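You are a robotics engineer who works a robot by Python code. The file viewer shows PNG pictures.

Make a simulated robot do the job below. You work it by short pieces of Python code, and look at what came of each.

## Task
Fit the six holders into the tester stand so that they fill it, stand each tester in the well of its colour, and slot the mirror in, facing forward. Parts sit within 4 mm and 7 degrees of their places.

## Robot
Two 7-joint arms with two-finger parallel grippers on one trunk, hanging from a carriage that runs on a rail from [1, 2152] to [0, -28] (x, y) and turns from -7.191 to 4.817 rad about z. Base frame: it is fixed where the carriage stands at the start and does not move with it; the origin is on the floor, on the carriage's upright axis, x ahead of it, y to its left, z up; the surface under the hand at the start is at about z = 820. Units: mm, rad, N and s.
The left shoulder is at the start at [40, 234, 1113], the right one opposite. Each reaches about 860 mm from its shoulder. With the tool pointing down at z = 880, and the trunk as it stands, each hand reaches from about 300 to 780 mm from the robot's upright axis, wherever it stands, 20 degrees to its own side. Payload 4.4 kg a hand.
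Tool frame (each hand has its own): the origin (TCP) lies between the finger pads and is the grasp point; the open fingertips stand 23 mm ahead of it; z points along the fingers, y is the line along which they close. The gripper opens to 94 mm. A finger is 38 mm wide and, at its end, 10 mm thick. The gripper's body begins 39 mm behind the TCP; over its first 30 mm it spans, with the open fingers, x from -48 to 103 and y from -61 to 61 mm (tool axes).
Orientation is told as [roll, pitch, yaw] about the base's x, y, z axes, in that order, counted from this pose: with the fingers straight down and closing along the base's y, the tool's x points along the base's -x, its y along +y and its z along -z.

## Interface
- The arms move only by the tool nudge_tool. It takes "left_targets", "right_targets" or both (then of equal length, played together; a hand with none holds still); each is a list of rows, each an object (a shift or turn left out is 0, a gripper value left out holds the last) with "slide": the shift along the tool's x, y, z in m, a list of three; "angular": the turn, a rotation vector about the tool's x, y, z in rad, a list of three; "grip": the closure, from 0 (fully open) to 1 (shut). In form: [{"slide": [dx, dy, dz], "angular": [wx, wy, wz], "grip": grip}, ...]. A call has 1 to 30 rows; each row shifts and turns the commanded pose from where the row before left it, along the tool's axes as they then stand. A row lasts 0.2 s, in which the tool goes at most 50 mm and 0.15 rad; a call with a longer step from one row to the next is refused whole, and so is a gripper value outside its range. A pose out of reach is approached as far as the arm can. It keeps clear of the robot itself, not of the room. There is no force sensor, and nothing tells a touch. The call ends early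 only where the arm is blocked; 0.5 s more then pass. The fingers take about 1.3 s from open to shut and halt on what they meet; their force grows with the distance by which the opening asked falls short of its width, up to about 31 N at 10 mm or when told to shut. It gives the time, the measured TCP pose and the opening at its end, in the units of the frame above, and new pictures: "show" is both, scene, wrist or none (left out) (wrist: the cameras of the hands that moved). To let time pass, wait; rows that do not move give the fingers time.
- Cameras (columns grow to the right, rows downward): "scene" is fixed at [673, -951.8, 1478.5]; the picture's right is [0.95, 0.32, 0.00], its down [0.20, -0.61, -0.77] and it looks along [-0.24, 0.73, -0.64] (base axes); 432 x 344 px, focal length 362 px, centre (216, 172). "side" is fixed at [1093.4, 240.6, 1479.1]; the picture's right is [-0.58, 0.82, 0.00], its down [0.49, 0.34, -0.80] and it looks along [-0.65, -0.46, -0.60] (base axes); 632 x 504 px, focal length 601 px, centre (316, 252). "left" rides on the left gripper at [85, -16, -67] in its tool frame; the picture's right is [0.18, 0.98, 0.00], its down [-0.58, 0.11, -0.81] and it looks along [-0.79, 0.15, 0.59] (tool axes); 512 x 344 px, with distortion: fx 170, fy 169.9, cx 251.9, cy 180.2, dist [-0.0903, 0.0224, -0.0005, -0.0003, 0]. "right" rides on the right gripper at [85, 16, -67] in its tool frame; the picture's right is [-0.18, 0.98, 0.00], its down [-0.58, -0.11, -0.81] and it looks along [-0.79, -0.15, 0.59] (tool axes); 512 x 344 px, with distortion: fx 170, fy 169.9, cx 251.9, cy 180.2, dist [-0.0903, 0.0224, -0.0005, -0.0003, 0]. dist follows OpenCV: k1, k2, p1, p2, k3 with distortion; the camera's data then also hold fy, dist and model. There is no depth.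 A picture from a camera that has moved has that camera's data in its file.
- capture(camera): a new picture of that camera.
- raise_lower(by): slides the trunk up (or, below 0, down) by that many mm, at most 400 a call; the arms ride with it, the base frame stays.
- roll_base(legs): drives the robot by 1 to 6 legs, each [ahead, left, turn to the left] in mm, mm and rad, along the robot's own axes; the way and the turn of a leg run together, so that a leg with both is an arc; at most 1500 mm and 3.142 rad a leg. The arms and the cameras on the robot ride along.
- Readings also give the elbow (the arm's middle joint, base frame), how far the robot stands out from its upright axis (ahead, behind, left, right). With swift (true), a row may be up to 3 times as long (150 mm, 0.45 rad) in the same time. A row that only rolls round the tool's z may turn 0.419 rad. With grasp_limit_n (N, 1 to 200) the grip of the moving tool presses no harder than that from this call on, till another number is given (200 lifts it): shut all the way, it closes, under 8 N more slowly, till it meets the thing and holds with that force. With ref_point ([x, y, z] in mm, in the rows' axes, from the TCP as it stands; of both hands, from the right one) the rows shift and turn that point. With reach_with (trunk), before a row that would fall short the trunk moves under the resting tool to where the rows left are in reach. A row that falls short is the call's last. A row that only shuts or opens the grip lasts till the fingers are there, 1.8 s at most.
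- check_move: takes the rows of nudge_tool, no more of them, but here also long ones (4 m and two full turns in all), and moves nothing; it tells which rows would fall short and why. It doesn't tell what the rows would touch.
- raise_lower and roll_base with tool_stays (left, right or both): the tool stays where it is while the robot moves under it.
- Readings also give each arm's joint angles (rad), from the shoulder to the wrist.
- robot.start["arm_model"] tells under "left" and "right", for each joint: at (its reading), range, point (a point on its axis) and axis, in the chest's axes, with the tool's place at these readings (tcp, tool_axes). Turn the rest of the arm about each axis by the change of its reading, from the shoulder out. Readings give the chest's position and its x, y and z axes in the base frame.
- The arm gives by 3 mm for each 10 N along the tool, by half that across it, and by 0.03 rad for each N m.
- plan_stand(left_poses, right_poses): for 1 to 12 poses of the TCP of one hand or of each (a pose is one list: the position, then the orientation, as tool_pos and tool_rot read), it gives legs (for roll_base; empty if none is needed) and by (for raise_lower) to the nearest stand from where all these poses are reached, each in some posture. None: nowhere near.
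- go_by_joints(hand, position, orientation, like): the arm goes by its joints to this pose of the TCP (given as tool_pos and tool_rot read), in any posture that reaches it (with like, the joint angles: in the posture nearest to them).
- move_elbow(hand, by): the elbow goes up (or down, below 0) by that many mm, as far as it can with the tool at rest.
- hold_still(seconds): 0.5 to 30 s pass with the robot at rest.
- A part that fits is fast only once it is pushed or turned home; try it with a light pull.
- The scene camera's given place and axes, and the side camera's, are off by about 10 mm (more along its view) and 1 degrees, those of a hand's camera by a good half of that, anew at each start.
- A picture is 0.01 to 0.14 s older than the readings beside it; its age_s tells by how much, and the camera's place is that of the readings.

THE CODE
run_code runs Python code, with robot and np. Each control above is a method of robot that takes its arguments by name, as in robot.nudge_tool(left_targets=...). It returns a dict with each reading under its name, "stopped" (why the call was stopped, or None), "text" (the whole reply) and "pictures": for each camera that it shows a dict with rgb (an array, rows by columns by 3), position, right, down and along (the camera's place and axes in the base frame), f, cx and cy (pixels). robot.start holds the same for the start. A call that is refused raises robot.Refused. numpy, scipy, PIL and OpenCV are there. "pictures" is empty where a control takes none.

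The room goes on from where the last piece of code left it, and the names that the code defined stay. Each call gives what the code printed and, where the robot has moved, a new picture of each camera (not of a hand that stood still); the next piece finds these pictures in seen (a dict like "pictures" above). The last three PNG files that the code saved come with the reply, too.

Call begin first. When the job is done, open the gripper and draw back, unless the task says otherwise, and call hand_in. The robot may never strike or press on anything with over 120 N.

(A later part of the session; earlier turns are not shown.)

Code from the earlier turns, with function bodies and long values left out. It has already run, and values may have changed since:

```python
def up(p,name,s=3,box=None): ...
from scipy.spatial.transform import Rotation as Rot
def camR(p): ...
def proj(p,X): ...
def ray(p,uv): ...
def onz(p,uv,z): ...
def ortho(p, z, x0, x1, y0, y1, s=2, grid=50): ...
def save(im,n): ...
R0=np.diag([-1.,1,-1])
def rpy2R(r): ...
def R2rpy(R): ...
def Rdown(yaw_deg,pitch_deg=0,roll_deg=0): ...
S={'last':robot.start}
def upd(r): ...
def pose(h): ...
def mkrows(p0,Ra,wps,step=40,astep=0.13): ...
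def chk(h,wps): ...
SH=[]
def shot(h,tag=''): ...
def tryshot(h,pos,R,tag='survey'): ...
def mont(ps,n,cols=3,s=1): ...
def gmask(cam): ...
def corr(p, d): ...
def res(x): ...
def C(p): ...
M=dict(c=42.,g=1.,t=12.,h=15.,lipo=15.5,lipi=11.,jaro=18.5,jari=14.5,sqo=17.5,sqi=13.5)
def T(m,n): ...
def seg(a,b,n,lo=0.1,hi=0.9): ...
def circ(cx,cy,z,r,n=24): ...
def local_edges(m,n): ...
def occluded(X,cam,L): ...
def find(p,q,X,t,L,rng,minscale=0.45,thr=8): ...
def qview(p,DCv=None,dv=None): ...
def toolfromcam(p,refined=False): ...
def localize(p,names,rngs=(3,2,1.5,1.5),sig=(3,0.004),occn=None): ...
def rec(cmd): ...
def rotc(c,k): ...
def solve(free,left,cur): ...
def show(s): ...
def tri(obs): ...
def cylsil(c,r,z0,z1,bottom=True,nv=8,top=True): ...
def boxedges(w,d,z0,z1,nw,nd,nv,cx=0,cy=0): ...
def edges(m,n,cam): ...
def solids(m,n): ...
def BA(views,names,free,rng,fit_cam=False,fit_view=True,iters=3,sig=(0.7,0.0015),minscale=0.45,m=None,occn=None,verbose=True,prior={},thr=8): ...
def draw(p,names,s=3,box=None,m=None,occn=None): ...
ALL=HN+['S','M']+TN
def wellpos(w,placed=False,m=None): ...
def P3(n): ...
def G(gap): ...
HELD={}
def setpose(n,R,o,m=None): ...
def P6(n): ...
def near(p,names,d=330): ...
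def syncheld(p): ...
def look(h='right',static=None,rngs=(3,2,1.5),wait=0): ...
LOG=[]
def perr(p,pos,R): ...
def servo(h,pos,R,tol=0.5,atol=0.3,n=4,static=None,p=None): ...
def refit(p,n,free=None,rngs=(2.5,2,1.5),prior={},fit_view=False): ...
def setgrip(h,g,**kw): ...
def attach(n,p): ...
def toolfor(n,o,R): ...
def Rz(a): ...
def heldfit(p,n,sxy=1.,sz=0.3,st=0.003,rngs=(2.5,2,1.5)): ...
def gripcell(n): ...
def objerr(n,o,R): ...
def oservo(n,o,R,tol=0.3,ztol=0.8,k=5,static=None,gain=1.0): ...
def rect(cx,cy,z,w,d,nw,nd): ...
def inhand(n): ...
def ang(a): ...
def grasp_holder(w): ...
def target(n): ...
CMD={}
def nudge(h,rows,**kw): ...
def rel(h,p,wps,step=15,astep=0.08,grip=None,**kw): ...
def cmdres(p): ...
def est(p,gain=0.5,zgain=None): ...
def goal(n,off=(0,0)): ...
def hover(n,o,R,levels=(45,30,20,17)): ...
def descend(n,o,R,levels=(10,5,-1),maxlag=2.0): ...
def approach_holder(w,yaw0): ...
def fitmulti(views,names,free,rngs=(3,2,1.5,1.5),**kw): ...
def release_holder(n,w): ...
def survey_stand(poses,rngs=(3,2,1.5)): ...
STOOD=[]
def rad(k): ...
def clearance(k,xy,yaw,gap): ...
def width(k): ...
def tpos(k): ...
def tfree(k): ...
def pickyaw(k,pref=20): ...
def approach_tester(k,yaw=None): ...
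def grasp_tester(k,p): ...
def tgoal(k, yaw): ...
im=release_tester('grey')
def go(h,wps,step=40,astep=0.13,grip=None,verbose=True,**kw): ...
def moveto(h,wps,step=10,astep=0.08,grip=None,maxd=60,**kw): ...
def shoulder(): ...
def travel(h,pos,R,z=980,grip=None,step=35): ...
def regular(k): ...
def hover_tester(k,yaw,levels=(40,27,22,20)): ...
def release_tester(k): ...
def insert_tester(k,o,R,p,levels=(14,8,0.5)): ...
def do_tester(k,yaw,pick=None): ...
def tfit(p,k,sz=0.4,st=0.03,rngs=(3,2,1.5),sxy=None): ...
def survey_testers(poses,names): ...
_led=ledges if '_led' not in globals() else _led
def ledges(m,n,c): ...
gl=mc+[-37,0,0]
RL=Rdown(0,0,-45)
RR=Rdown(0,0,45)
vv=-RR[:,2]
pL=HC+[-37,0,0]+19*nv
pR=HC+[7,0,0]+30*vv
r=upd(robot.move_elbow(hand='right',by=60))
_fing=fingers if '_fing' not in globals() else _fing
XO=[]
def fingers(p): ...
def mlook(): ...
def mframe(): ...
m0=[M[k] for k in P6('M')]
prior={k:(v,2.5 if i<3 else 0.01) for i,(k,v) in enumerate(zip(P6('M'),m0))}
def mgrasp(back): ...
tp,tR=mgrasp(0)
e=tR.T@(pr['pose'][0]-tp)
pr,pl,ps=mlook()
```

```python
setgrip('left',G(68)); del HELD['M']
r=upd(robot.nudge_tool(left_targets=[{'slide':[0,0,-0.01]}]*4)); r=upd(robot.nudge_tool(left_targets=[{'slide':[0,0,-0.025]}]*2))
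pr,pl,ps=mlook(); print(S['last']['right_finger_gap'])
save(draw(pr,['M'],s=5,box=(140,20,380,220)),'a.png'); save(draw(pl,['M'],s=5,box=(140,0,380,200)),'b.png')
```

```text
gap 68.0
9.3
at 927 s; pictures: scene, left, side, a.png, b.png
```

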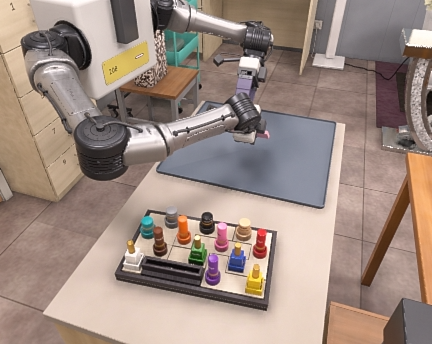

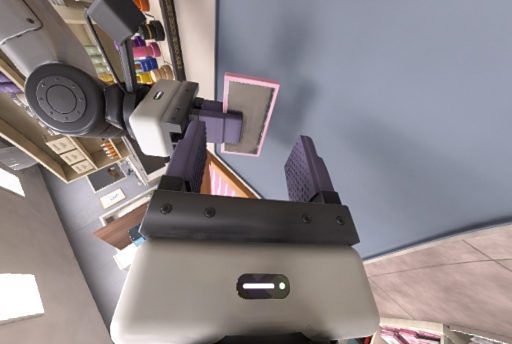

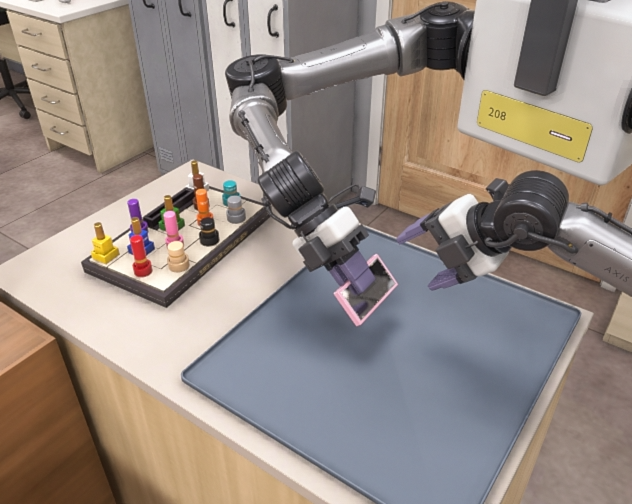

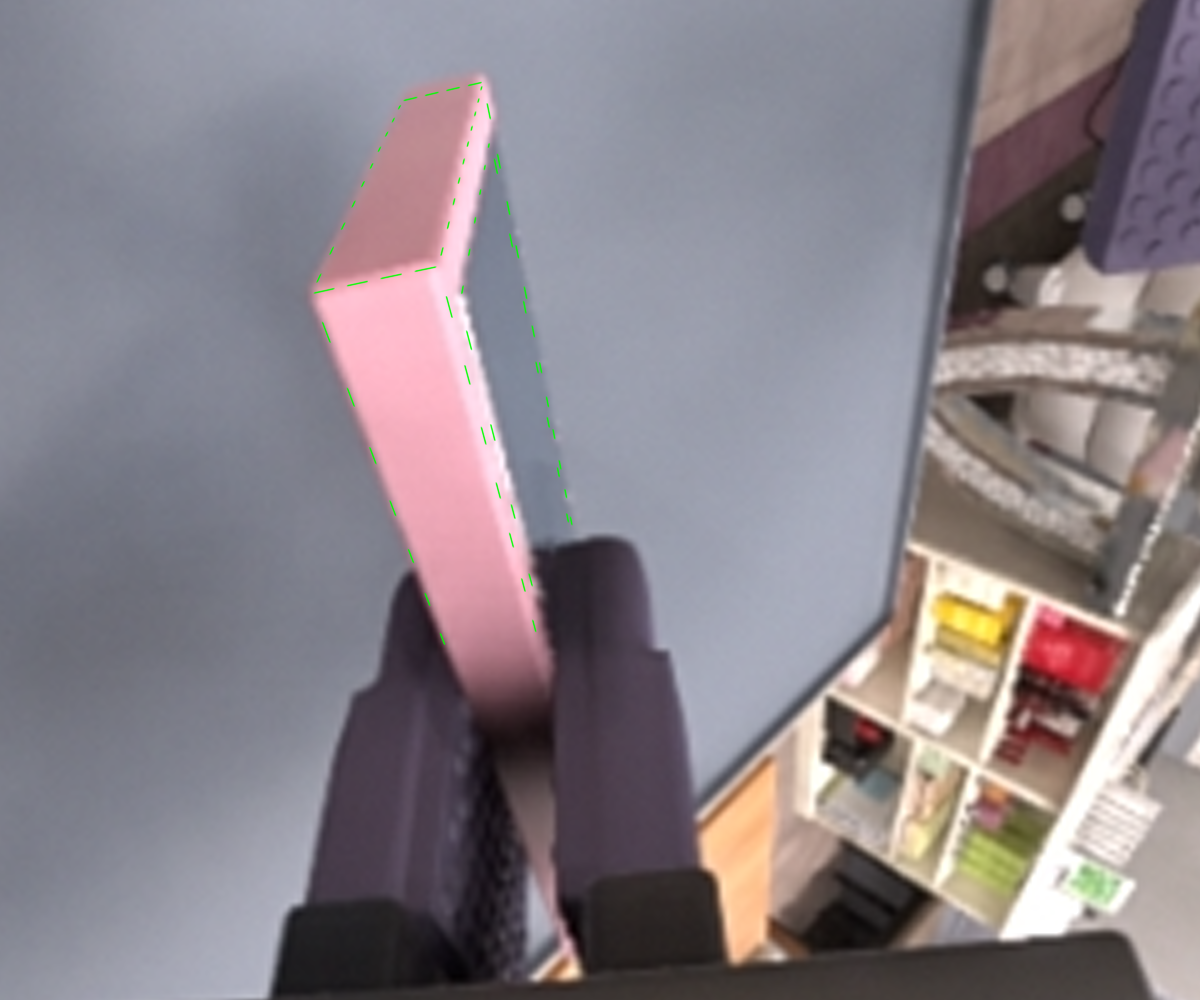

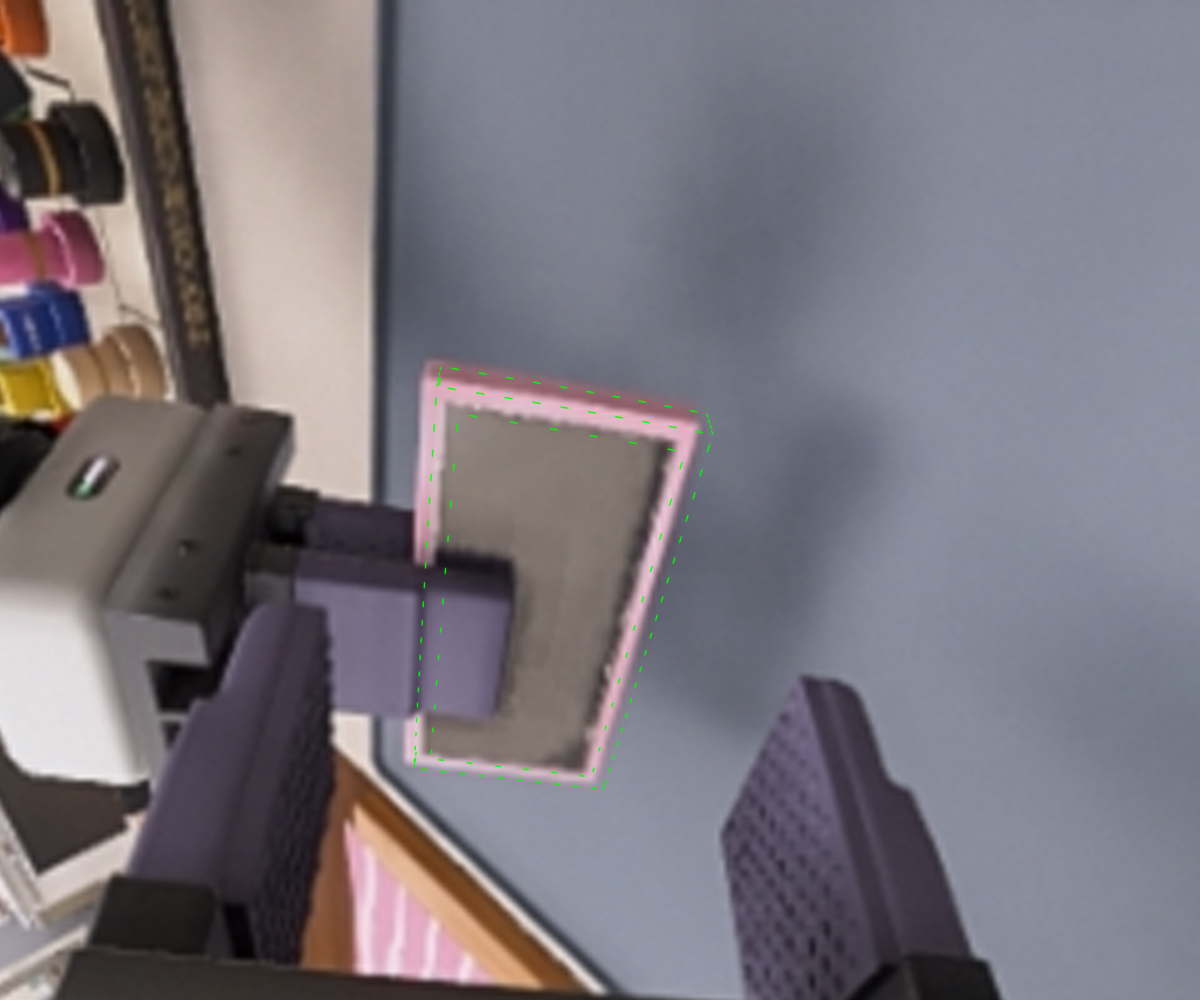

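```python
def ledges(m,n,c):
    if n!='M': return _led(m,n,c)
    E=boxedges(m['Mw'],m['Md'],-m['Mt'],0,12,12,6); I=rect(0,0,0,m['Mw']-m['Mf'],m['Md']-m['Mf'],6,6)
    if c[2]/np.linalg.norm(c)<0.3: I=[(X+[0,0,-m['Mt']/2],t) for X,t in I]   # grazing view: hide the glass edge inside the body
    E+=I
    return np.vstack([e[0] for e in E]),np.vstack([e[1] for e in E])
XO[:]=[]
FR=_fing(pr)
def fingers(p): return _fing(p)+(FR if p is pl or p is ps else [])
M['M.y']-=1.4; M['M.z']+=1.4; M['M.x']-=0.8
def inhandM(p):
    attach('M',p); h,Ri,ti=HELD['M']; nom=np.array([[-1,0,0],[0,0,1],[0,1,0.]]).T   # columns: mirror axes in tool axes
    return (ti-Ri[:,2]*M['Mt']/2).round(2),np.degrees(Rot.from_matrix(Ri@nom.T).as_rotvec()).round(2)
pl['dv']=np.zeros(6)
for rng in(4,3,2): BA([pl],['M'],[],rng,sig=(2,.002))
for rng in(3,2,1.5,1.5):
    BA([pr,pl,ps],['M'],P6('M'),rng,sig=(1.5,.002))
    pr['pose']=toolfromcam(pr,True); print(inhandM(pr),pr['dv'].round(3),pl['dv'].round(3))
save(np.hstack([draw(pr,['M'],s=5,box=(180,20,300,220)),draw(pl,['M'],s=5,box=(180,0,320,200))]),'a.png')
def fingers(p): return _fing(p)
go('left',[([480,60,1020],Rdown(0,0,-20)),([440,320,1060],Rdown(20))],step=30)
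```

```text
n 118 med 0.171
n 118 med 0.15
n 118 med 0.153
n 314 med 0.236
(array([ 5.8 , -0.3 , 31.55]), array([-0.2 ,  0.14,  0.39])) [-0.999  2.074 -1.977 -0.001  0.    -0.   ] [-0.072  0.159 -0.102  0.     0.    -0.   ]
n 312 med 0.174
(array([ 6.1 ,  0.1 , 30.46]), array([0.18, 0.04, 0.24])) [-1.033  1.641 -1.027 -0.001 -0.    -0.   ] [-0.16   0.429 -0.227  0.     0.    -0.   ]
n 310 med 0.173
(array([ 6.18,  0.21, 30.07]), array([0.29, 0.01, 0.2 ])) [-1.088  1.394 -0.742 -0.    -0.    -0.   ] [-0.125  0.428 -0.306 -0.     0.    -0.   ]
n 312 med 0.17
(array([ 6.21,  0.23, 29.99]), array([0.34, 0.01, 0.21])) [-1.099  1.347 -0.67  -0.    -0.    -0.   ] [-0.121  0.43  -0.293 -0.     0.    -0.   ]
left at [ 440.9  319.3 1061.9] err [ 0.9 -0.7  1.9] [ 0.13 -0.02 -0.46] gap 68.0 q [1.395, 1.377, -1.038, 2.166, 1.747, -1.885, 1.333] elb [246.5, 559.3, 1119.3] chest 1119.2
at 930 s; pictures: scene, left, side, a.png
```

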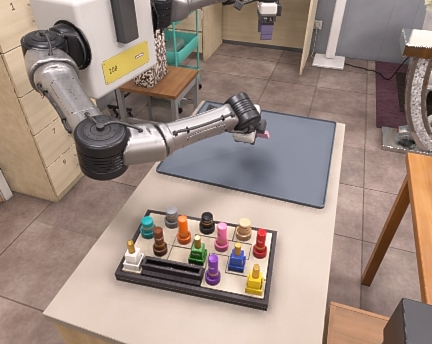

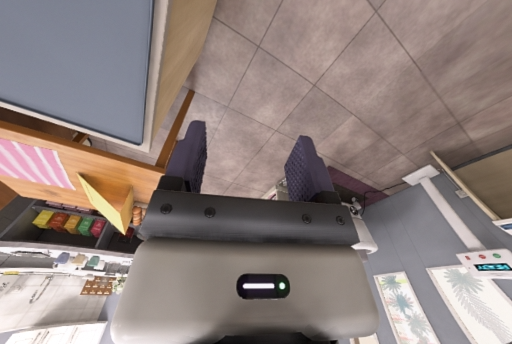

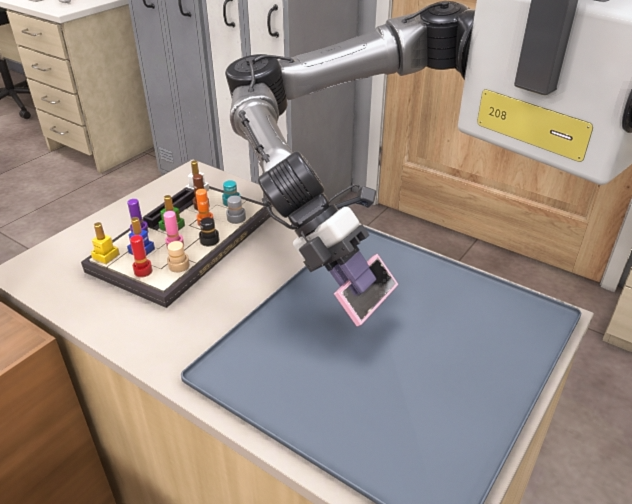

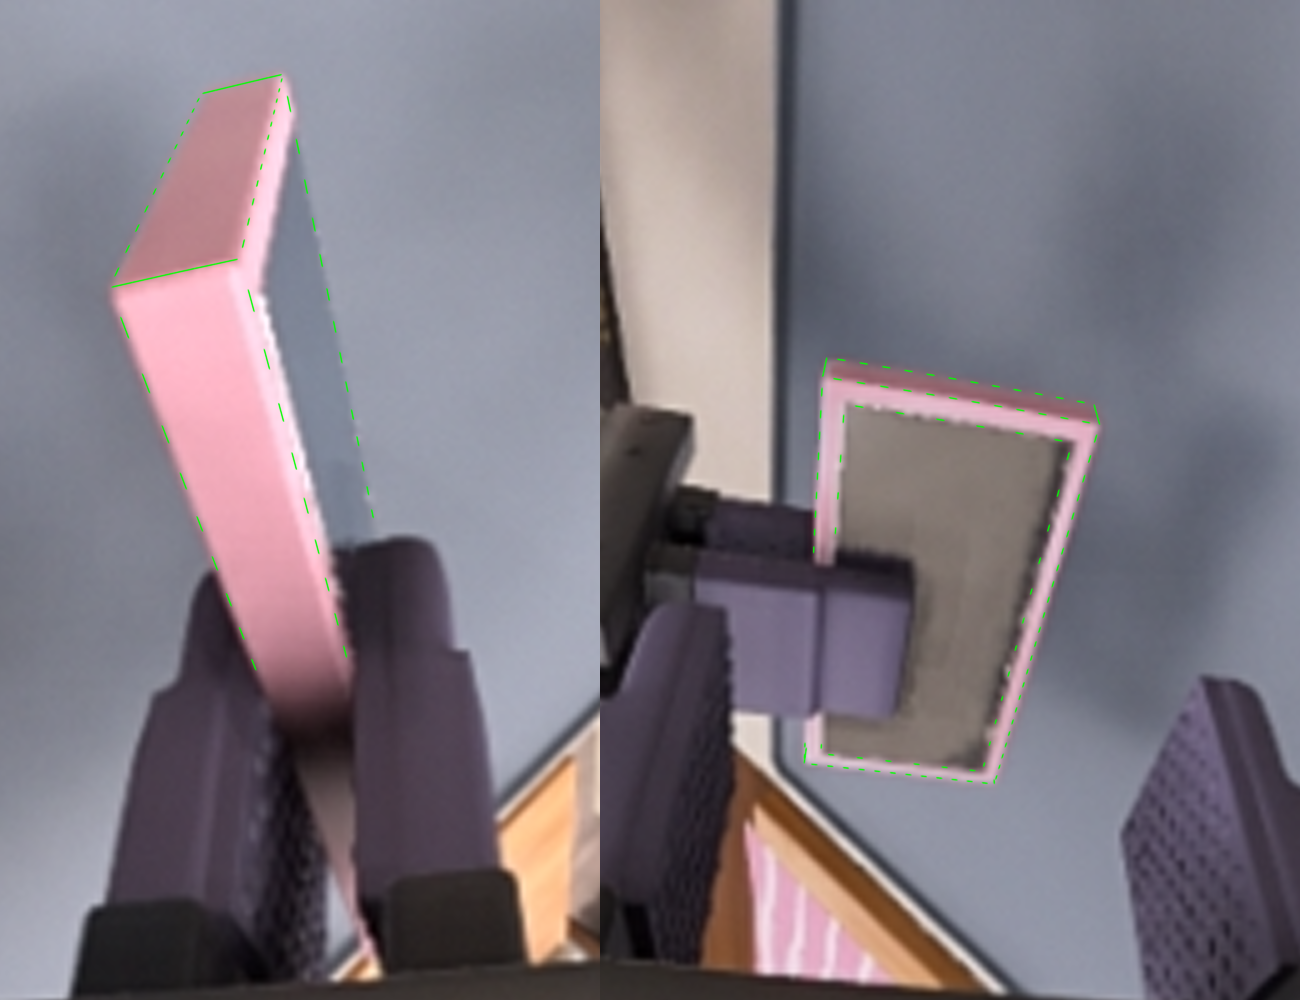

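```python
cand=[q for q in LOG if q['cam']=='right' and q.get('fit') and q['fit']['n']>600 and np.hypot(q['position'][0]-459,q['position'][1]+553)<90][-16:]
print(len(cand))
frK=['Kx','Ky','Kz','Kwo','Kdo','Kwi','Kdi']; print({k:round(M[k],2) for k in frK})
for rng in(2.5,2,1.5): BA(cand,['S'],frK,rng,fit_view=False,occn=[k for k in ALL if k!='M'])
print({k:round(M[k],2) for k in frK},M['S.z']+M['Kz'])
save(np.vstack([draw(q,['S'],s=4,box=(70,0,400,100),occn=[k for k in ALL if k!='M']) for q in cand[::5]]),'b.png')
Rs,so=T(M,'S'); RM=np.c_[Rs[:,0],[0,0,-1],Rs[:,1]]
oM=so+Rs@np.array([M['Kx'],M['Ky']+M['Mt']/2,0]); oM[2]=844.2+M['Md']
tp,tR=toolfor('M',oM,RM); print(tp,np.degrees(R2rpy(tR)))
go('right',[([505,-150,990],Rdown(0,0,30)),([500,-230,1010],Rdown(3))],step=25,astep=0.08)
go('right',[([tp[0],tp[1],1010],tR)],step=30)
go('right',[(tp+[0,0,50],tR)],step=12)
p=look(wait=0.5); est(p,1); print(objerr('M',oM+[0,0,50],RM),p['fit']['n'],p['fit']['med'])
save(draw(p,ALL,s=4,box=(100,0,400,220)),'a.png')
```

```text
16
{'Kx': -42.16, 'Ky': -63.08, 'Kz': np.float64(21.03), 'Kwo': 61.83, 'Kdo': np.float64(11.41), 'Kwi': 57.73, 'Kdi': np.float64(7.57)}
n 3732 med 0.383
n 3714 med 0.352
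n 3623 med 0.327
{'Kx': -41.91, 'Ky': -63.27, 'Kz': np.float64(21.8), 'Kwo': 61.94, 'Kdo': np.float64(11.59), 'Kwi': 57.53, 'Kdi': np.float64(7.61)} 862.5884112057208
[ 465.60793411 -553.58550152  903.12286598] [ 0.34063021 -0.00901895  5.63568856]
right at [ 501.2 -229.8 1010.2] err [1.2 0.2 0.2] [-0.24  0.22 -0.02] gap 9.3 q [1.796, 0.574, -1.726, 1.709, 1.754, -1.52, 0.876] elb [281.2, -473.7, 1186.1] chest 1114.8
right at [ 464.3 -554.1 1009. ] err [-1.3 -0.5 -1. ] [0.1  0.19 0.09] gap 9.3 q [1.798, 1.066, -1.742, 1.438, 1.684, -1.613, 0.08] elb [140.2, -580.0, 1154.4] chest 1112.0
right at [ 466.8 -552.5  954.1] err [1.2 1.1 1. ] [ 0.38 -0.36  0.04] gap 9.3 q [1.738, 1.07, -1.803, 1.45, 1.67, -1.491, 0.084] elb [140.5, -582.7, 1137.7] chest 1109.1
(array([[-0.1598471 ,  1.07510694,  0.41521571]]), array([ 0.33157844, -0.44087319,  0.04678932])) 599 0.3714116479934243
at 938 s; pictures: scene, right, side, b.png, a.png
```

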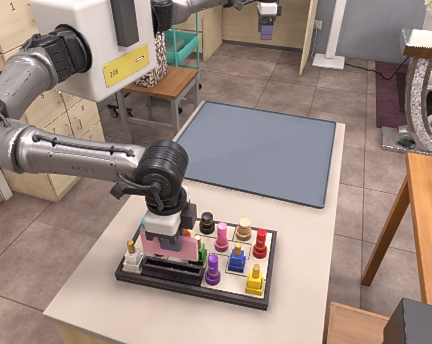

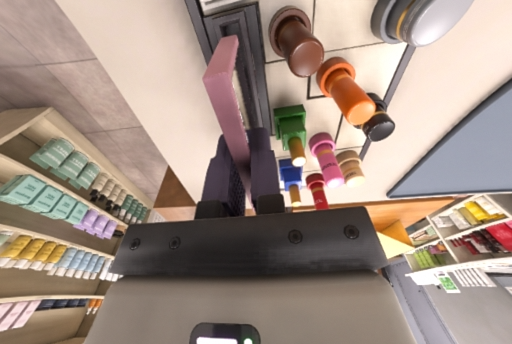

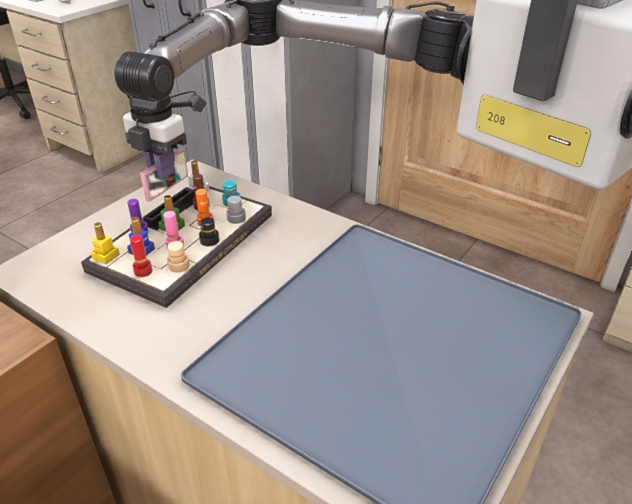

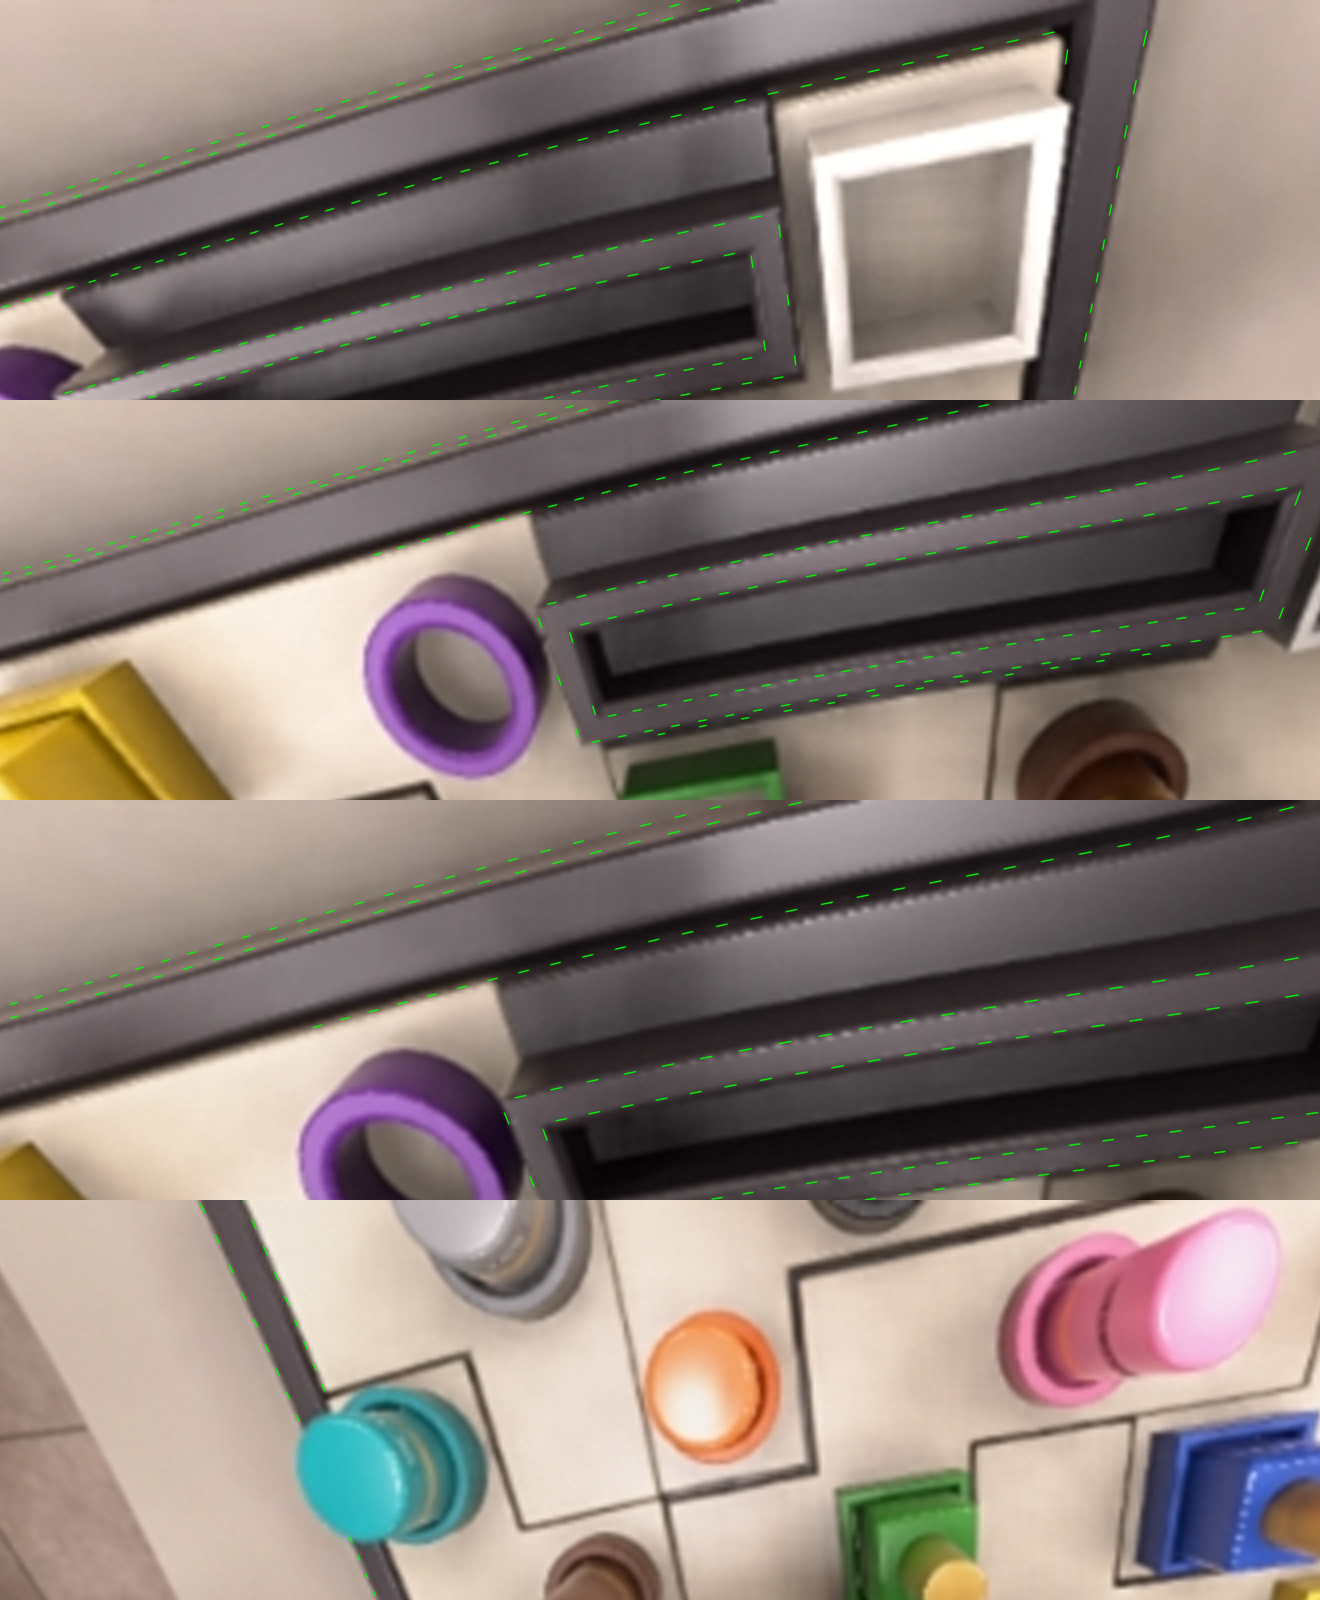

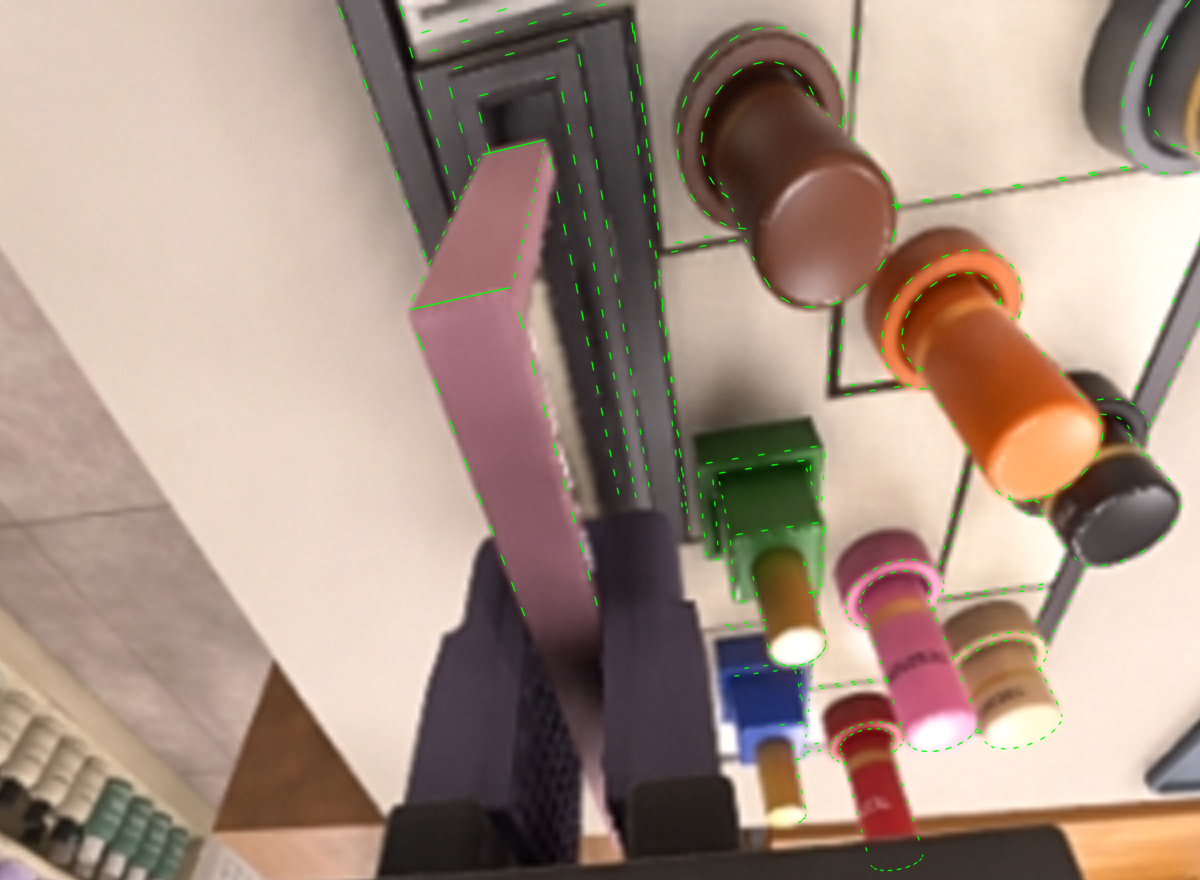

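```python
lv=[36,27,23]
for i in range(7):
    dz=lv[min(i,2)]; moveto('right',[toolfor('M',oM+[0,0,dz],RM)],step=5); p=look(wait=0.5); est(p,0.55)
    e,a=objerr('M',oM+[0,0,dz],RM); print(' hover',dz,e[0].round(2),a.round(2),p['fit']['n'],round(p['fit']['med'],2))
    if i>=2 and np.hypot(*e[0,:2])<0.5 and abs(a[2])<0.35: break
save(draw(p,ALL,s=5,box=(150,0,350,170)),'a.png')
ok=np.hypot(*e[0,:2])<1
if ok:
    for dz in(16,10,5,1):
        moveto('right',[toolfor('M',oM+[0,0,dz],RM)],step=3); p=look(wait=0.5); e,a=objerr('M',oM+[0,0,dz],RM); print(' level',dz,e[0].round(2),a.round(2))
        if e[0,2]>1.8: print('stops here'); break
        if dz>8: est(p,0.4,0.2)
    save(draw(p,ALL,s=5,box=(150,0,350,170)),'b.png')
```

```text
hover 36 [-0.22 -0.58 -0.15] [-0.32 -0.19 -0.01] 586 0.39
 hover 27 [ 0.02 -0.45  0.07] [-0.37 -0.04  0.01] 538 0.38
 hover 23 [ 0.67 -0.18 -0.19] [ 0.15 -0.01 -0.  ] 530 0.39
 hover 23 [-0.45 -0.43 -0.49] [ 0.14  0.02 -0.03] 527 0.41
 hover 23 [0.06 0.71 0.28] [ 0.23 -0.01 -0.  ] 537 0.39
 hover 23 [ 0.56 -0.07 -0.06] [0.14 0.05 0.06] 524 0.36
 hover 23 [ 0.08 -0.02 -0.05] [-0.32 -0.15 -0.51] 525 0.4
 level 16 [ 0.28  0.22 -0.13] [-0.29 -0.09 -0.01]
 level 10 [0.15 0.47 0.23] [0.14 0.04 0.01]
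 level 5 [-0.44  0.33 -0.17] [ 0.21  0.02 -0.01]
 level 1 [0.45 0.48 0.46] [0.14 0.07 0.12]
at 950 s; pictures: scene, right, side, a.png, b.png
```

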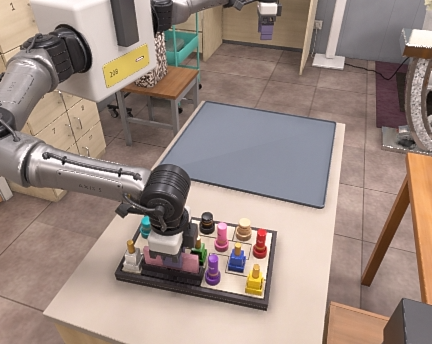

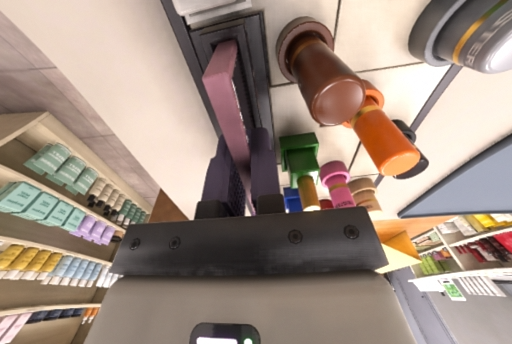

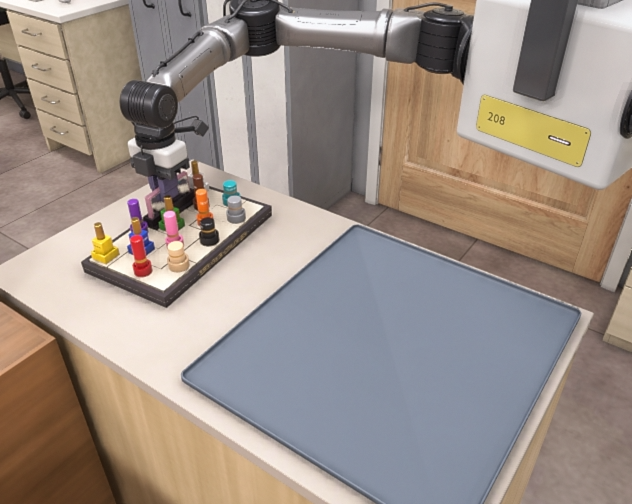

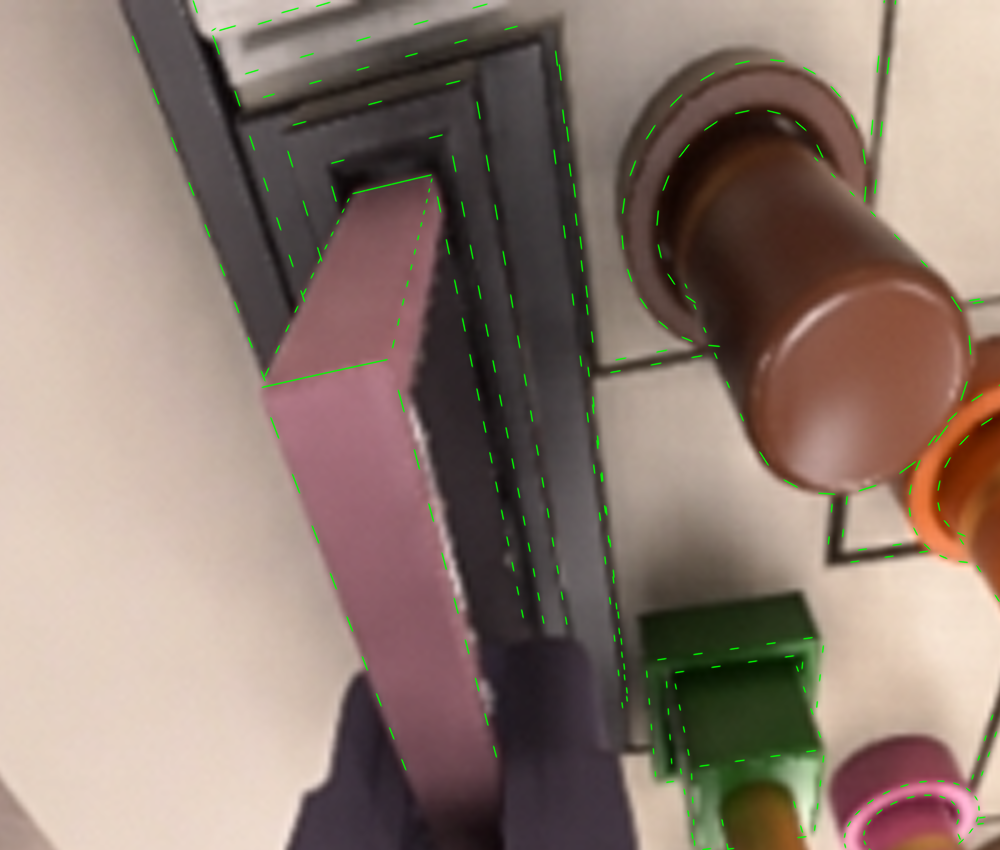

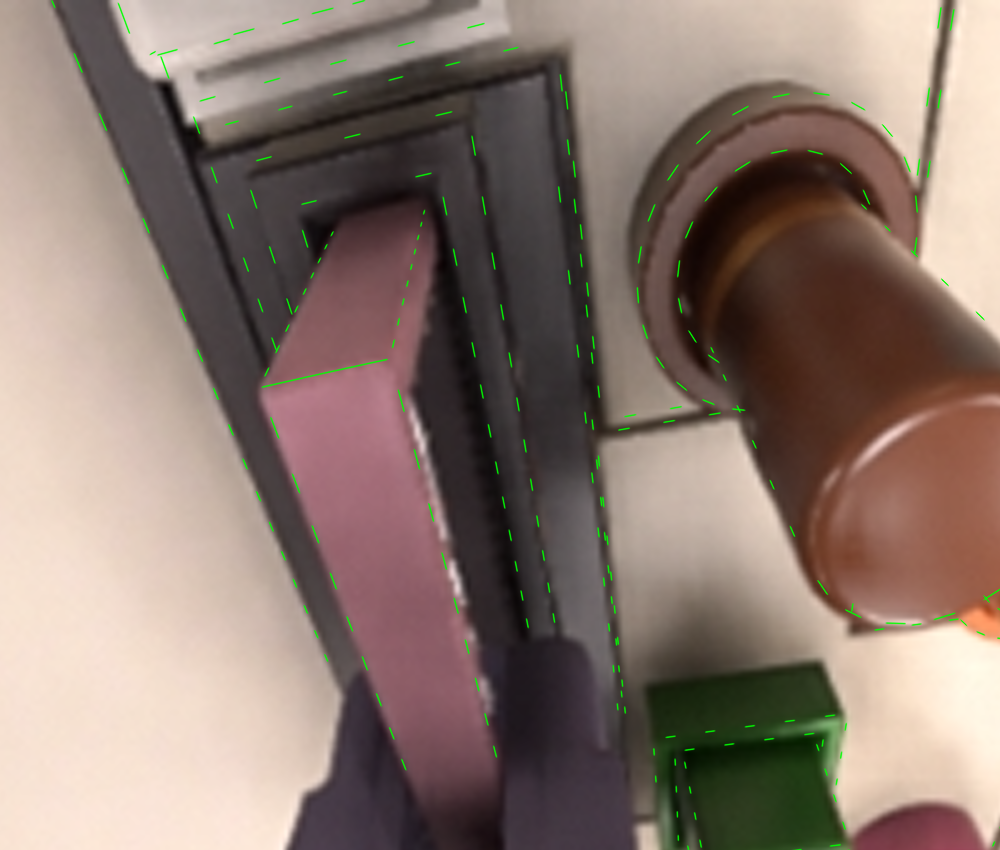

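```python
print(oM, HELD.keys())
r=moveto('right',[toolfor('M',oM+np.array([0,0,-1.0]),RM)],step=3)
p=look('right',wait=0.5)
print(objerr('M',oM,RM))
```

```text
[ 458.91933612 -548.81422464  873.13237894] dict_keys(['M'])
(array([[ 0.47504267, -0.05531081,  1.20258052]]), array([ 0.161754  , -0.11393142,  0.109049  ]))
at 952 s; pictures: scene, side
```

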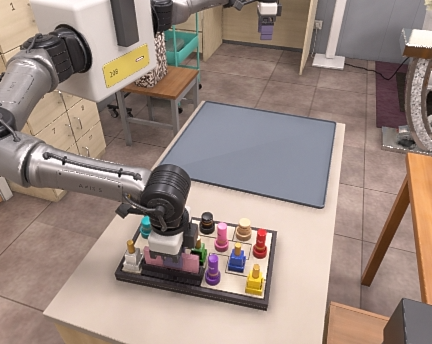

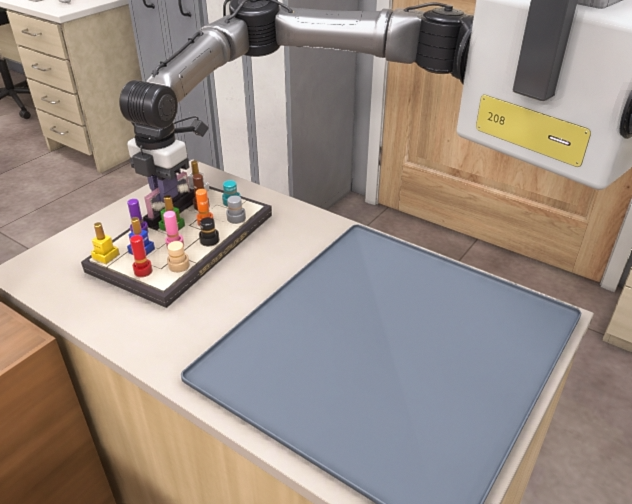

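```python
import inspect
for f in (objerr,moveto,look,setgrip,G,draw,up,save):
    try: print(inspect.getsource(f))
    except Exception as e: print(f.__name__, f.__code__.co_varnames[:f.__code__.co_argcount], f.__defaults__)
print(r.get('text') if isinstance(r,dict) else r)
print(M['M'].keys() if isinstance(M['M'],dict) else type(M['M']))
im=draw(p,['M'],2,None)
save(im,'m1.png')
```

```text
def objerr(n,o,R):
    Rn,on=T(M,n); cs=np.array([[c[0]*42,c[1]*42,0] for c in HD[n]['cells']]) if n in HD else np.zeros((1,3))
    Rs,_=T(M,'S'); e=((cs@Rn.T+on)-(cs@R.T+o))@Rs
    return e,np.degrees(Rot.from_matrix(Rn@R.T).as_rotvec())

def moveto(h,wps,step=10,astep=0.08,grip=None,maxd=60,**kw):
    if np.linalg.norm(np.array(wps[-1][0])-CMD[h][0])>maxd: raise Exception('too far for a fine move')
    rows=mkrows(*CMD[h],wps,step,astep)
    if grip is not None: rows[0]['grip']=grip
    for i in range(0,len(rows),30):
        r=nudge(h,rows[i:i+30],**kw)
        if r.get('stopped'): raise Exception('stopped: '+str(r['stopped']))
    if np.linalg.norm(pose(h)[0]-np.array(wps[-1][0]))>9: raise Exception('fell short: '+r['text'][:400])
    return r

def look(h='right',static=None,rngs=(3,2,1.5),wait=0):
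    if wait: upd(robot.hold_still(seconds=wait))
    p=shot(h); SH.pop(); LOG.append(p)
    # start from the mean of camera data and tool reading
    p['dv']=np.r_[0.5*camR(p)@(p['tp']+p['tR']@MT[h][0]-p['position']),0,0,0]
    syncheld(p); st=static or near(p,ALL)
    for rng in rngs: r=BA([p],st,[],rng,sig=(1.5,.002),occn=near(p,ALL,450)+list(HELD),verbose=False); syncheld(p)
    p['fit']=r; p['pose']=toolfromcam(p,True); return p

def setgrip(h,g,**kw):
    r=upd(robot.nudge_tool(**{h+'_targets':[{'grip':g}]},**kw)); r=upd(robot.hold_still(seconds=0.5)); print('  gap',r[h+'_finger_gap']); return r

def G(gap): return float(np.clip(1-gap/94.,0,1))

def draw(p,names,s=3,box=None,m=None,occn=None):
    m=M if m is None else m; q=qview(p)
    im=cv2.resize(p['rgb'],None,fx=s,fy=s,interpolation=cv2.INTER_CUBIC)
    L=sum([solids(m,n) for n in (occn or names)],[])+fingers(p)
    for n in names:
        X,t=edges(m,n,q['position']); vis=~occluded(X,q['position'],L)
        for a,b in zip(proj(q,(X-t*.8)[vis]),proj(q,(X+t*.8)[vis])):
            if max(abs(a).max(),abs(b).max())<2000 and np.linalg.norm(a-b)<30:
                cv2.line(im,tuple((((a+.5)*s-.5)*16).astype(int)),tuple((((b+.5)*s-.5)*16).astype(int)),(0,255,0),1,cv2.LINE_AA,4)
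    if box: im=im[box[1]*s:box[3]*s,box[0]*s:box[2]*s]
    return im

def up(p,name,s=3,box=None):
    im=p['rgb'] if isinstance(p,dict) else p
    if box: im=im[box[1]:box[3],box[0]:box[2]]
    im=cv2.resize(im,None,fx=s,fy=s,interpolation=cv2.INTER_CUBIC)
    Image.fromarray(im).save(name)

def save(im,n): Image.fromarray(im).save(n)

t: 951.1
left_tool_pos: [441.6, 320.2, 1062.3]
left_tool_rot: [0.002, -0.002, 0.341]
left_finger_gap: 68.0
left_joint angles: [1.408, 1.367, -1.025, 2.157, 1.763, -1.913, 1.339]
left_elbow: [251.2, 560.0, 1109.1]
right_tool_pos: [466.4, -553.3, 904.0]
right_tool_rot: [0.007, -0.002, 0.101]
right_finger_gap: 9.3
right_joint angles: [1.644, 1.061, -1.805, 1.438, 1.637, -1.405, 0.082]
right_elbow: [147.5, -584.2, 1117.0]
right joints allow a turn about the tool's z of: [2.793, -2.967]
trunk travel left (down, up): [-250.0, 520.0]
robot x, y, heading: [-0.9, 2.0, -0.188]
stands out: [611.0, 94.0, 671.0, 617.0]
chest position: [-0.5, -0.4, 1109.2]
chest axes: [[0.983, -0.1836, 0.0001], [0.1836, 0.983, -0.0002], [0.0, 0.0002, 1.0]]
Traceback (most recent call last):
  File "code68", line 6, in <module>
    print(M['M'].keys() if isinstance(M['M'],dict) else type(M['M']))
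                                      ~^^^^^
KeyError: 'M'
at 952 s; pictures: none, as the robot has not moved
```

```python
print(CMD['right'][0], pose('right')[0])
print(list(M.keys()))
im=draw(p,['M']+[n for n in STOOD][:13],2,None)
save(im,'m1.png')
up(p,'m2.png',2)
```

```text
[ 465.60793411 -553.58550152  902.12286598] [ 466.5 -553.4  903.9]
['c', 'g', 't', 'h', 'lipo', 'lipi', 'jaro', 'jari', 'sqo', 'sqi', 'A.x', 'A.y', 'A.z', 'A.a', 'A.rx', 'A.ry', 'B.x', 'B.y', 'B.z', 'B.a', 'B.rx', 'B.ry', 'C.x', 'C.y', 'C.z', 'C.a', 'C.rx', 'C.ry', 'D.x', 'D.y', 'D.z', 'D.a', 'D.rx', 'D.ry', 'E.x', 'E.y', 'E.z', 'E.a', 'E.rx', 'E.ry', 'F.x', 'F.y', 'F.z', 'F.a', 'F.rx', 'F.ry', 'S.x', 'S.y', 'S.z', 'S.a', 'S.rx', 'S.ry', 'Sw', 'Sd', 'St', 'Sf', 'Kx', 'Ky', 'Kz', 'Kwo', 'Kdo', 'Kwi', 'Kdi', 'Bw', 'By', 'Bz', 'M.x', 'M.y', 'M.z', 'M.a', 'M.rx', 'M.ry', 'Mw', 'Md', 'Mt', 'Mf', 'lipR', 'lipH', 'jarR', 'jarH', 'sqR', 'sqH', 'capR', 'capH', 'Sb', 'Bd', 'pink.x', 'pink.y', 'pink.z', 'pink.a', 'pink.rx', 'pink.ry', 'purple.x', 'purple.y', 'purple.z', 'purple.a', 'purple.rx', 'purple.ry', 'green.x', 'green.y', 'green.z', 'green.a', 'green.rx', 'green.ry', 'white.x', 'white.y', 'white.z', 'white.a', 'white.rx', 'white.ry', 'blue.x', 'blue.y', 'blue.z', 'blue.a', 'blue.rx', 'blue.ry', 'tan.x', 'tan.y', 'tan.z', 'tan.a', 'tan.rx', 'tan.ry', 'brown.x', 'brown.y', 'brown.z', 'brown.a', 'brown.rx', 'brown.ry', 'red.x', 'red.y', 'red.z', 'red.a', 'red.rx', 'red.ry', 'teal.x', 'teal.y', 'teal.z', 'teal.a', 'teal.rx', 'teal.ry', 'yellow.x', 'yellow.y', 'yellow.z', 'yellow.a', 'yellow.rx', 'yellow.ry', 'black.x', 'black.y', 'black.z', 'black.a', 'black.rx', 'black.ry', 'orange.x', 'orange.y', 'orange.z', 'orange.a', 'orange.rx', 'orange.ry', 'grey.x', 'grey.y', 'grey.z', 'grey.a', 'grey.rx',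 'grey.ry']
at 952 s; pictures: m1.png, m2.png
```

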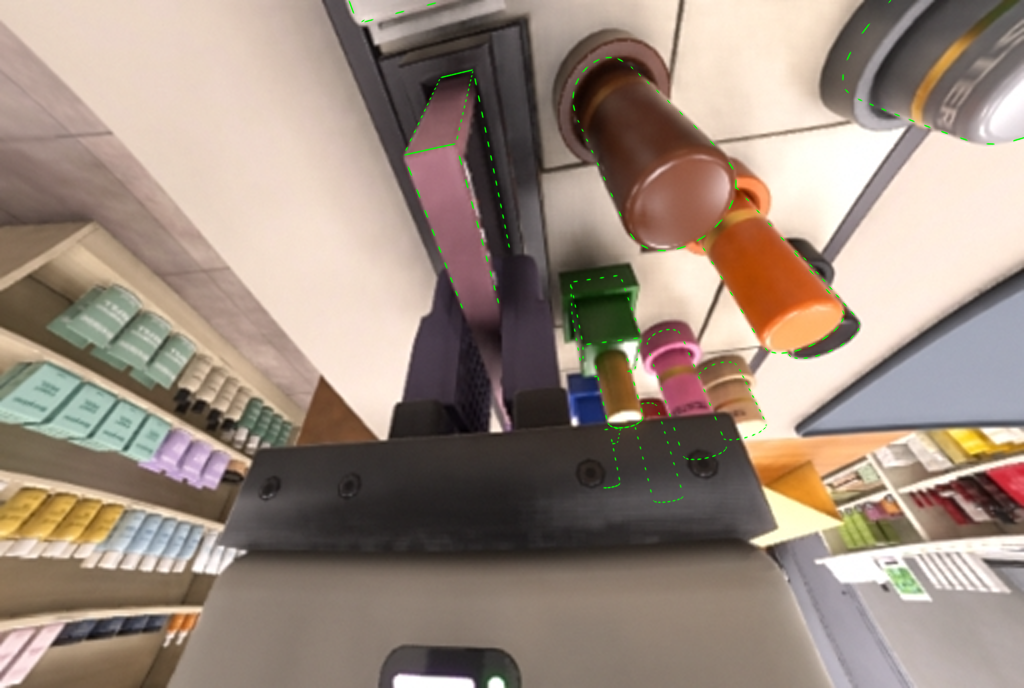

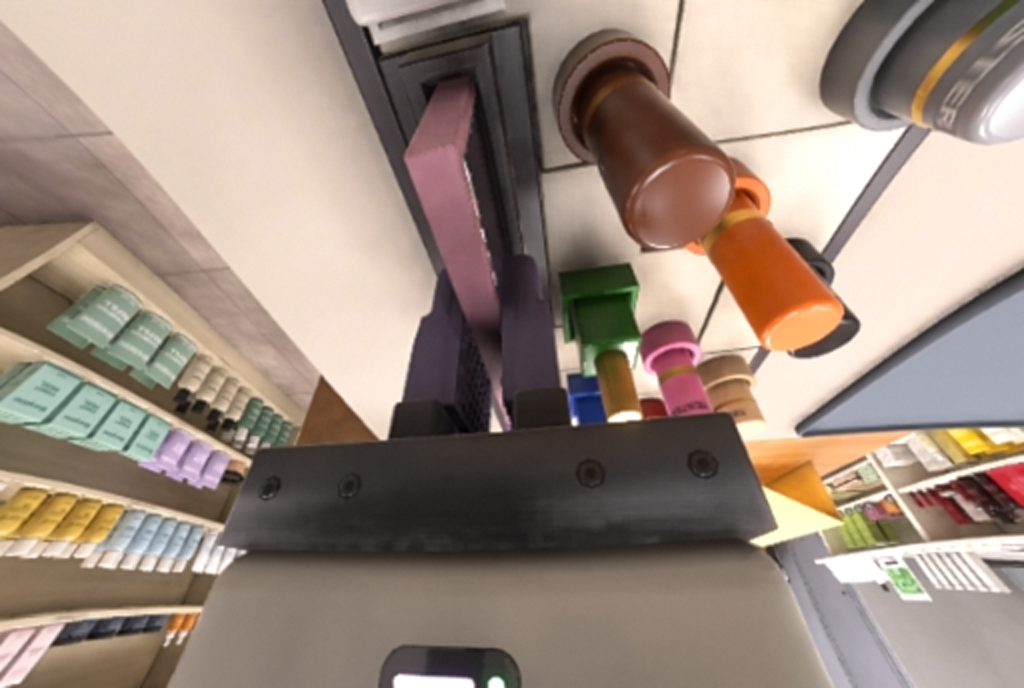

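```python
print({k:round(M[k],1) for k in ['S.z','St','Sf','Kz','Kwo','Kdo','Kwi','Kdi','Mw','Md','Mt','Mf','M.z']})
r=nudge('right',[{'slide':[0,0,0.002]}])
p=look('right',wait=0.5)
print(CMD['right'][0], pose('right')[0], objerr('M',oM,RM))
r=nudge('right',[{'slide':[0,0,-0.0032]}])
p=look('right',wait=0.5)
print(CMD['right'][0], pose('right')[0], objerr('M',oM,RM))
```

```text
{'S.z': np.float64(840.8), 'St': np.float64(10.7), 'Sf': 10.5, 'Kz': np.float64(21.8), 'Kwo': 61.9, 'Kdo': np.float64(11.6), 'Kwi': 57.5, 'Kdi': np.float64(7.6), 'Mw': 54.9, 'Md': 28.9, 'Mt': 10.0, 'Mf': 4.7, 'M.z': 874.3}
[ 465.60707975 -553.57363791  900.12290135] [ 466.6 -553.6  903.9] (array([[ 0.67321711, -0.25043631,  1.16968304]]), array([ 0.23445773, -0.15074653,  0.11140913]))
[ 465.60844672 -553.59261969  903.32284476] [ 467.  -554.1  905.5] (array([[ 0.44051881, -0.33233018,  1.4518843 ]]), array([-0.04624325,  0.08066791, -0.04972929]))
at 954 s; pictures: scene, side
```

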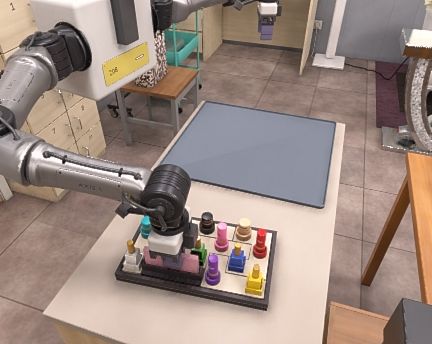

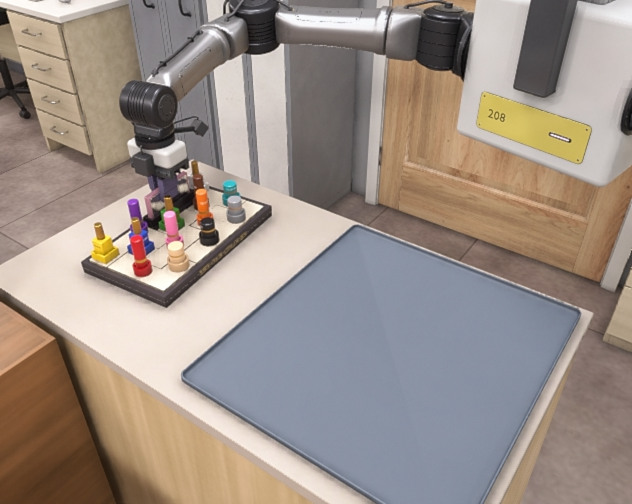

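```python
setgrip('right',G(18))
del HELD['M']
p=look('right',wait=0.5)
up(p,'m2.png',2)
print(pose('right')[0])
```

```text
gap 18.6
[ 466.  -553.1  903.2]
at 955 s; pictures: scene, right, side, m2.png
```

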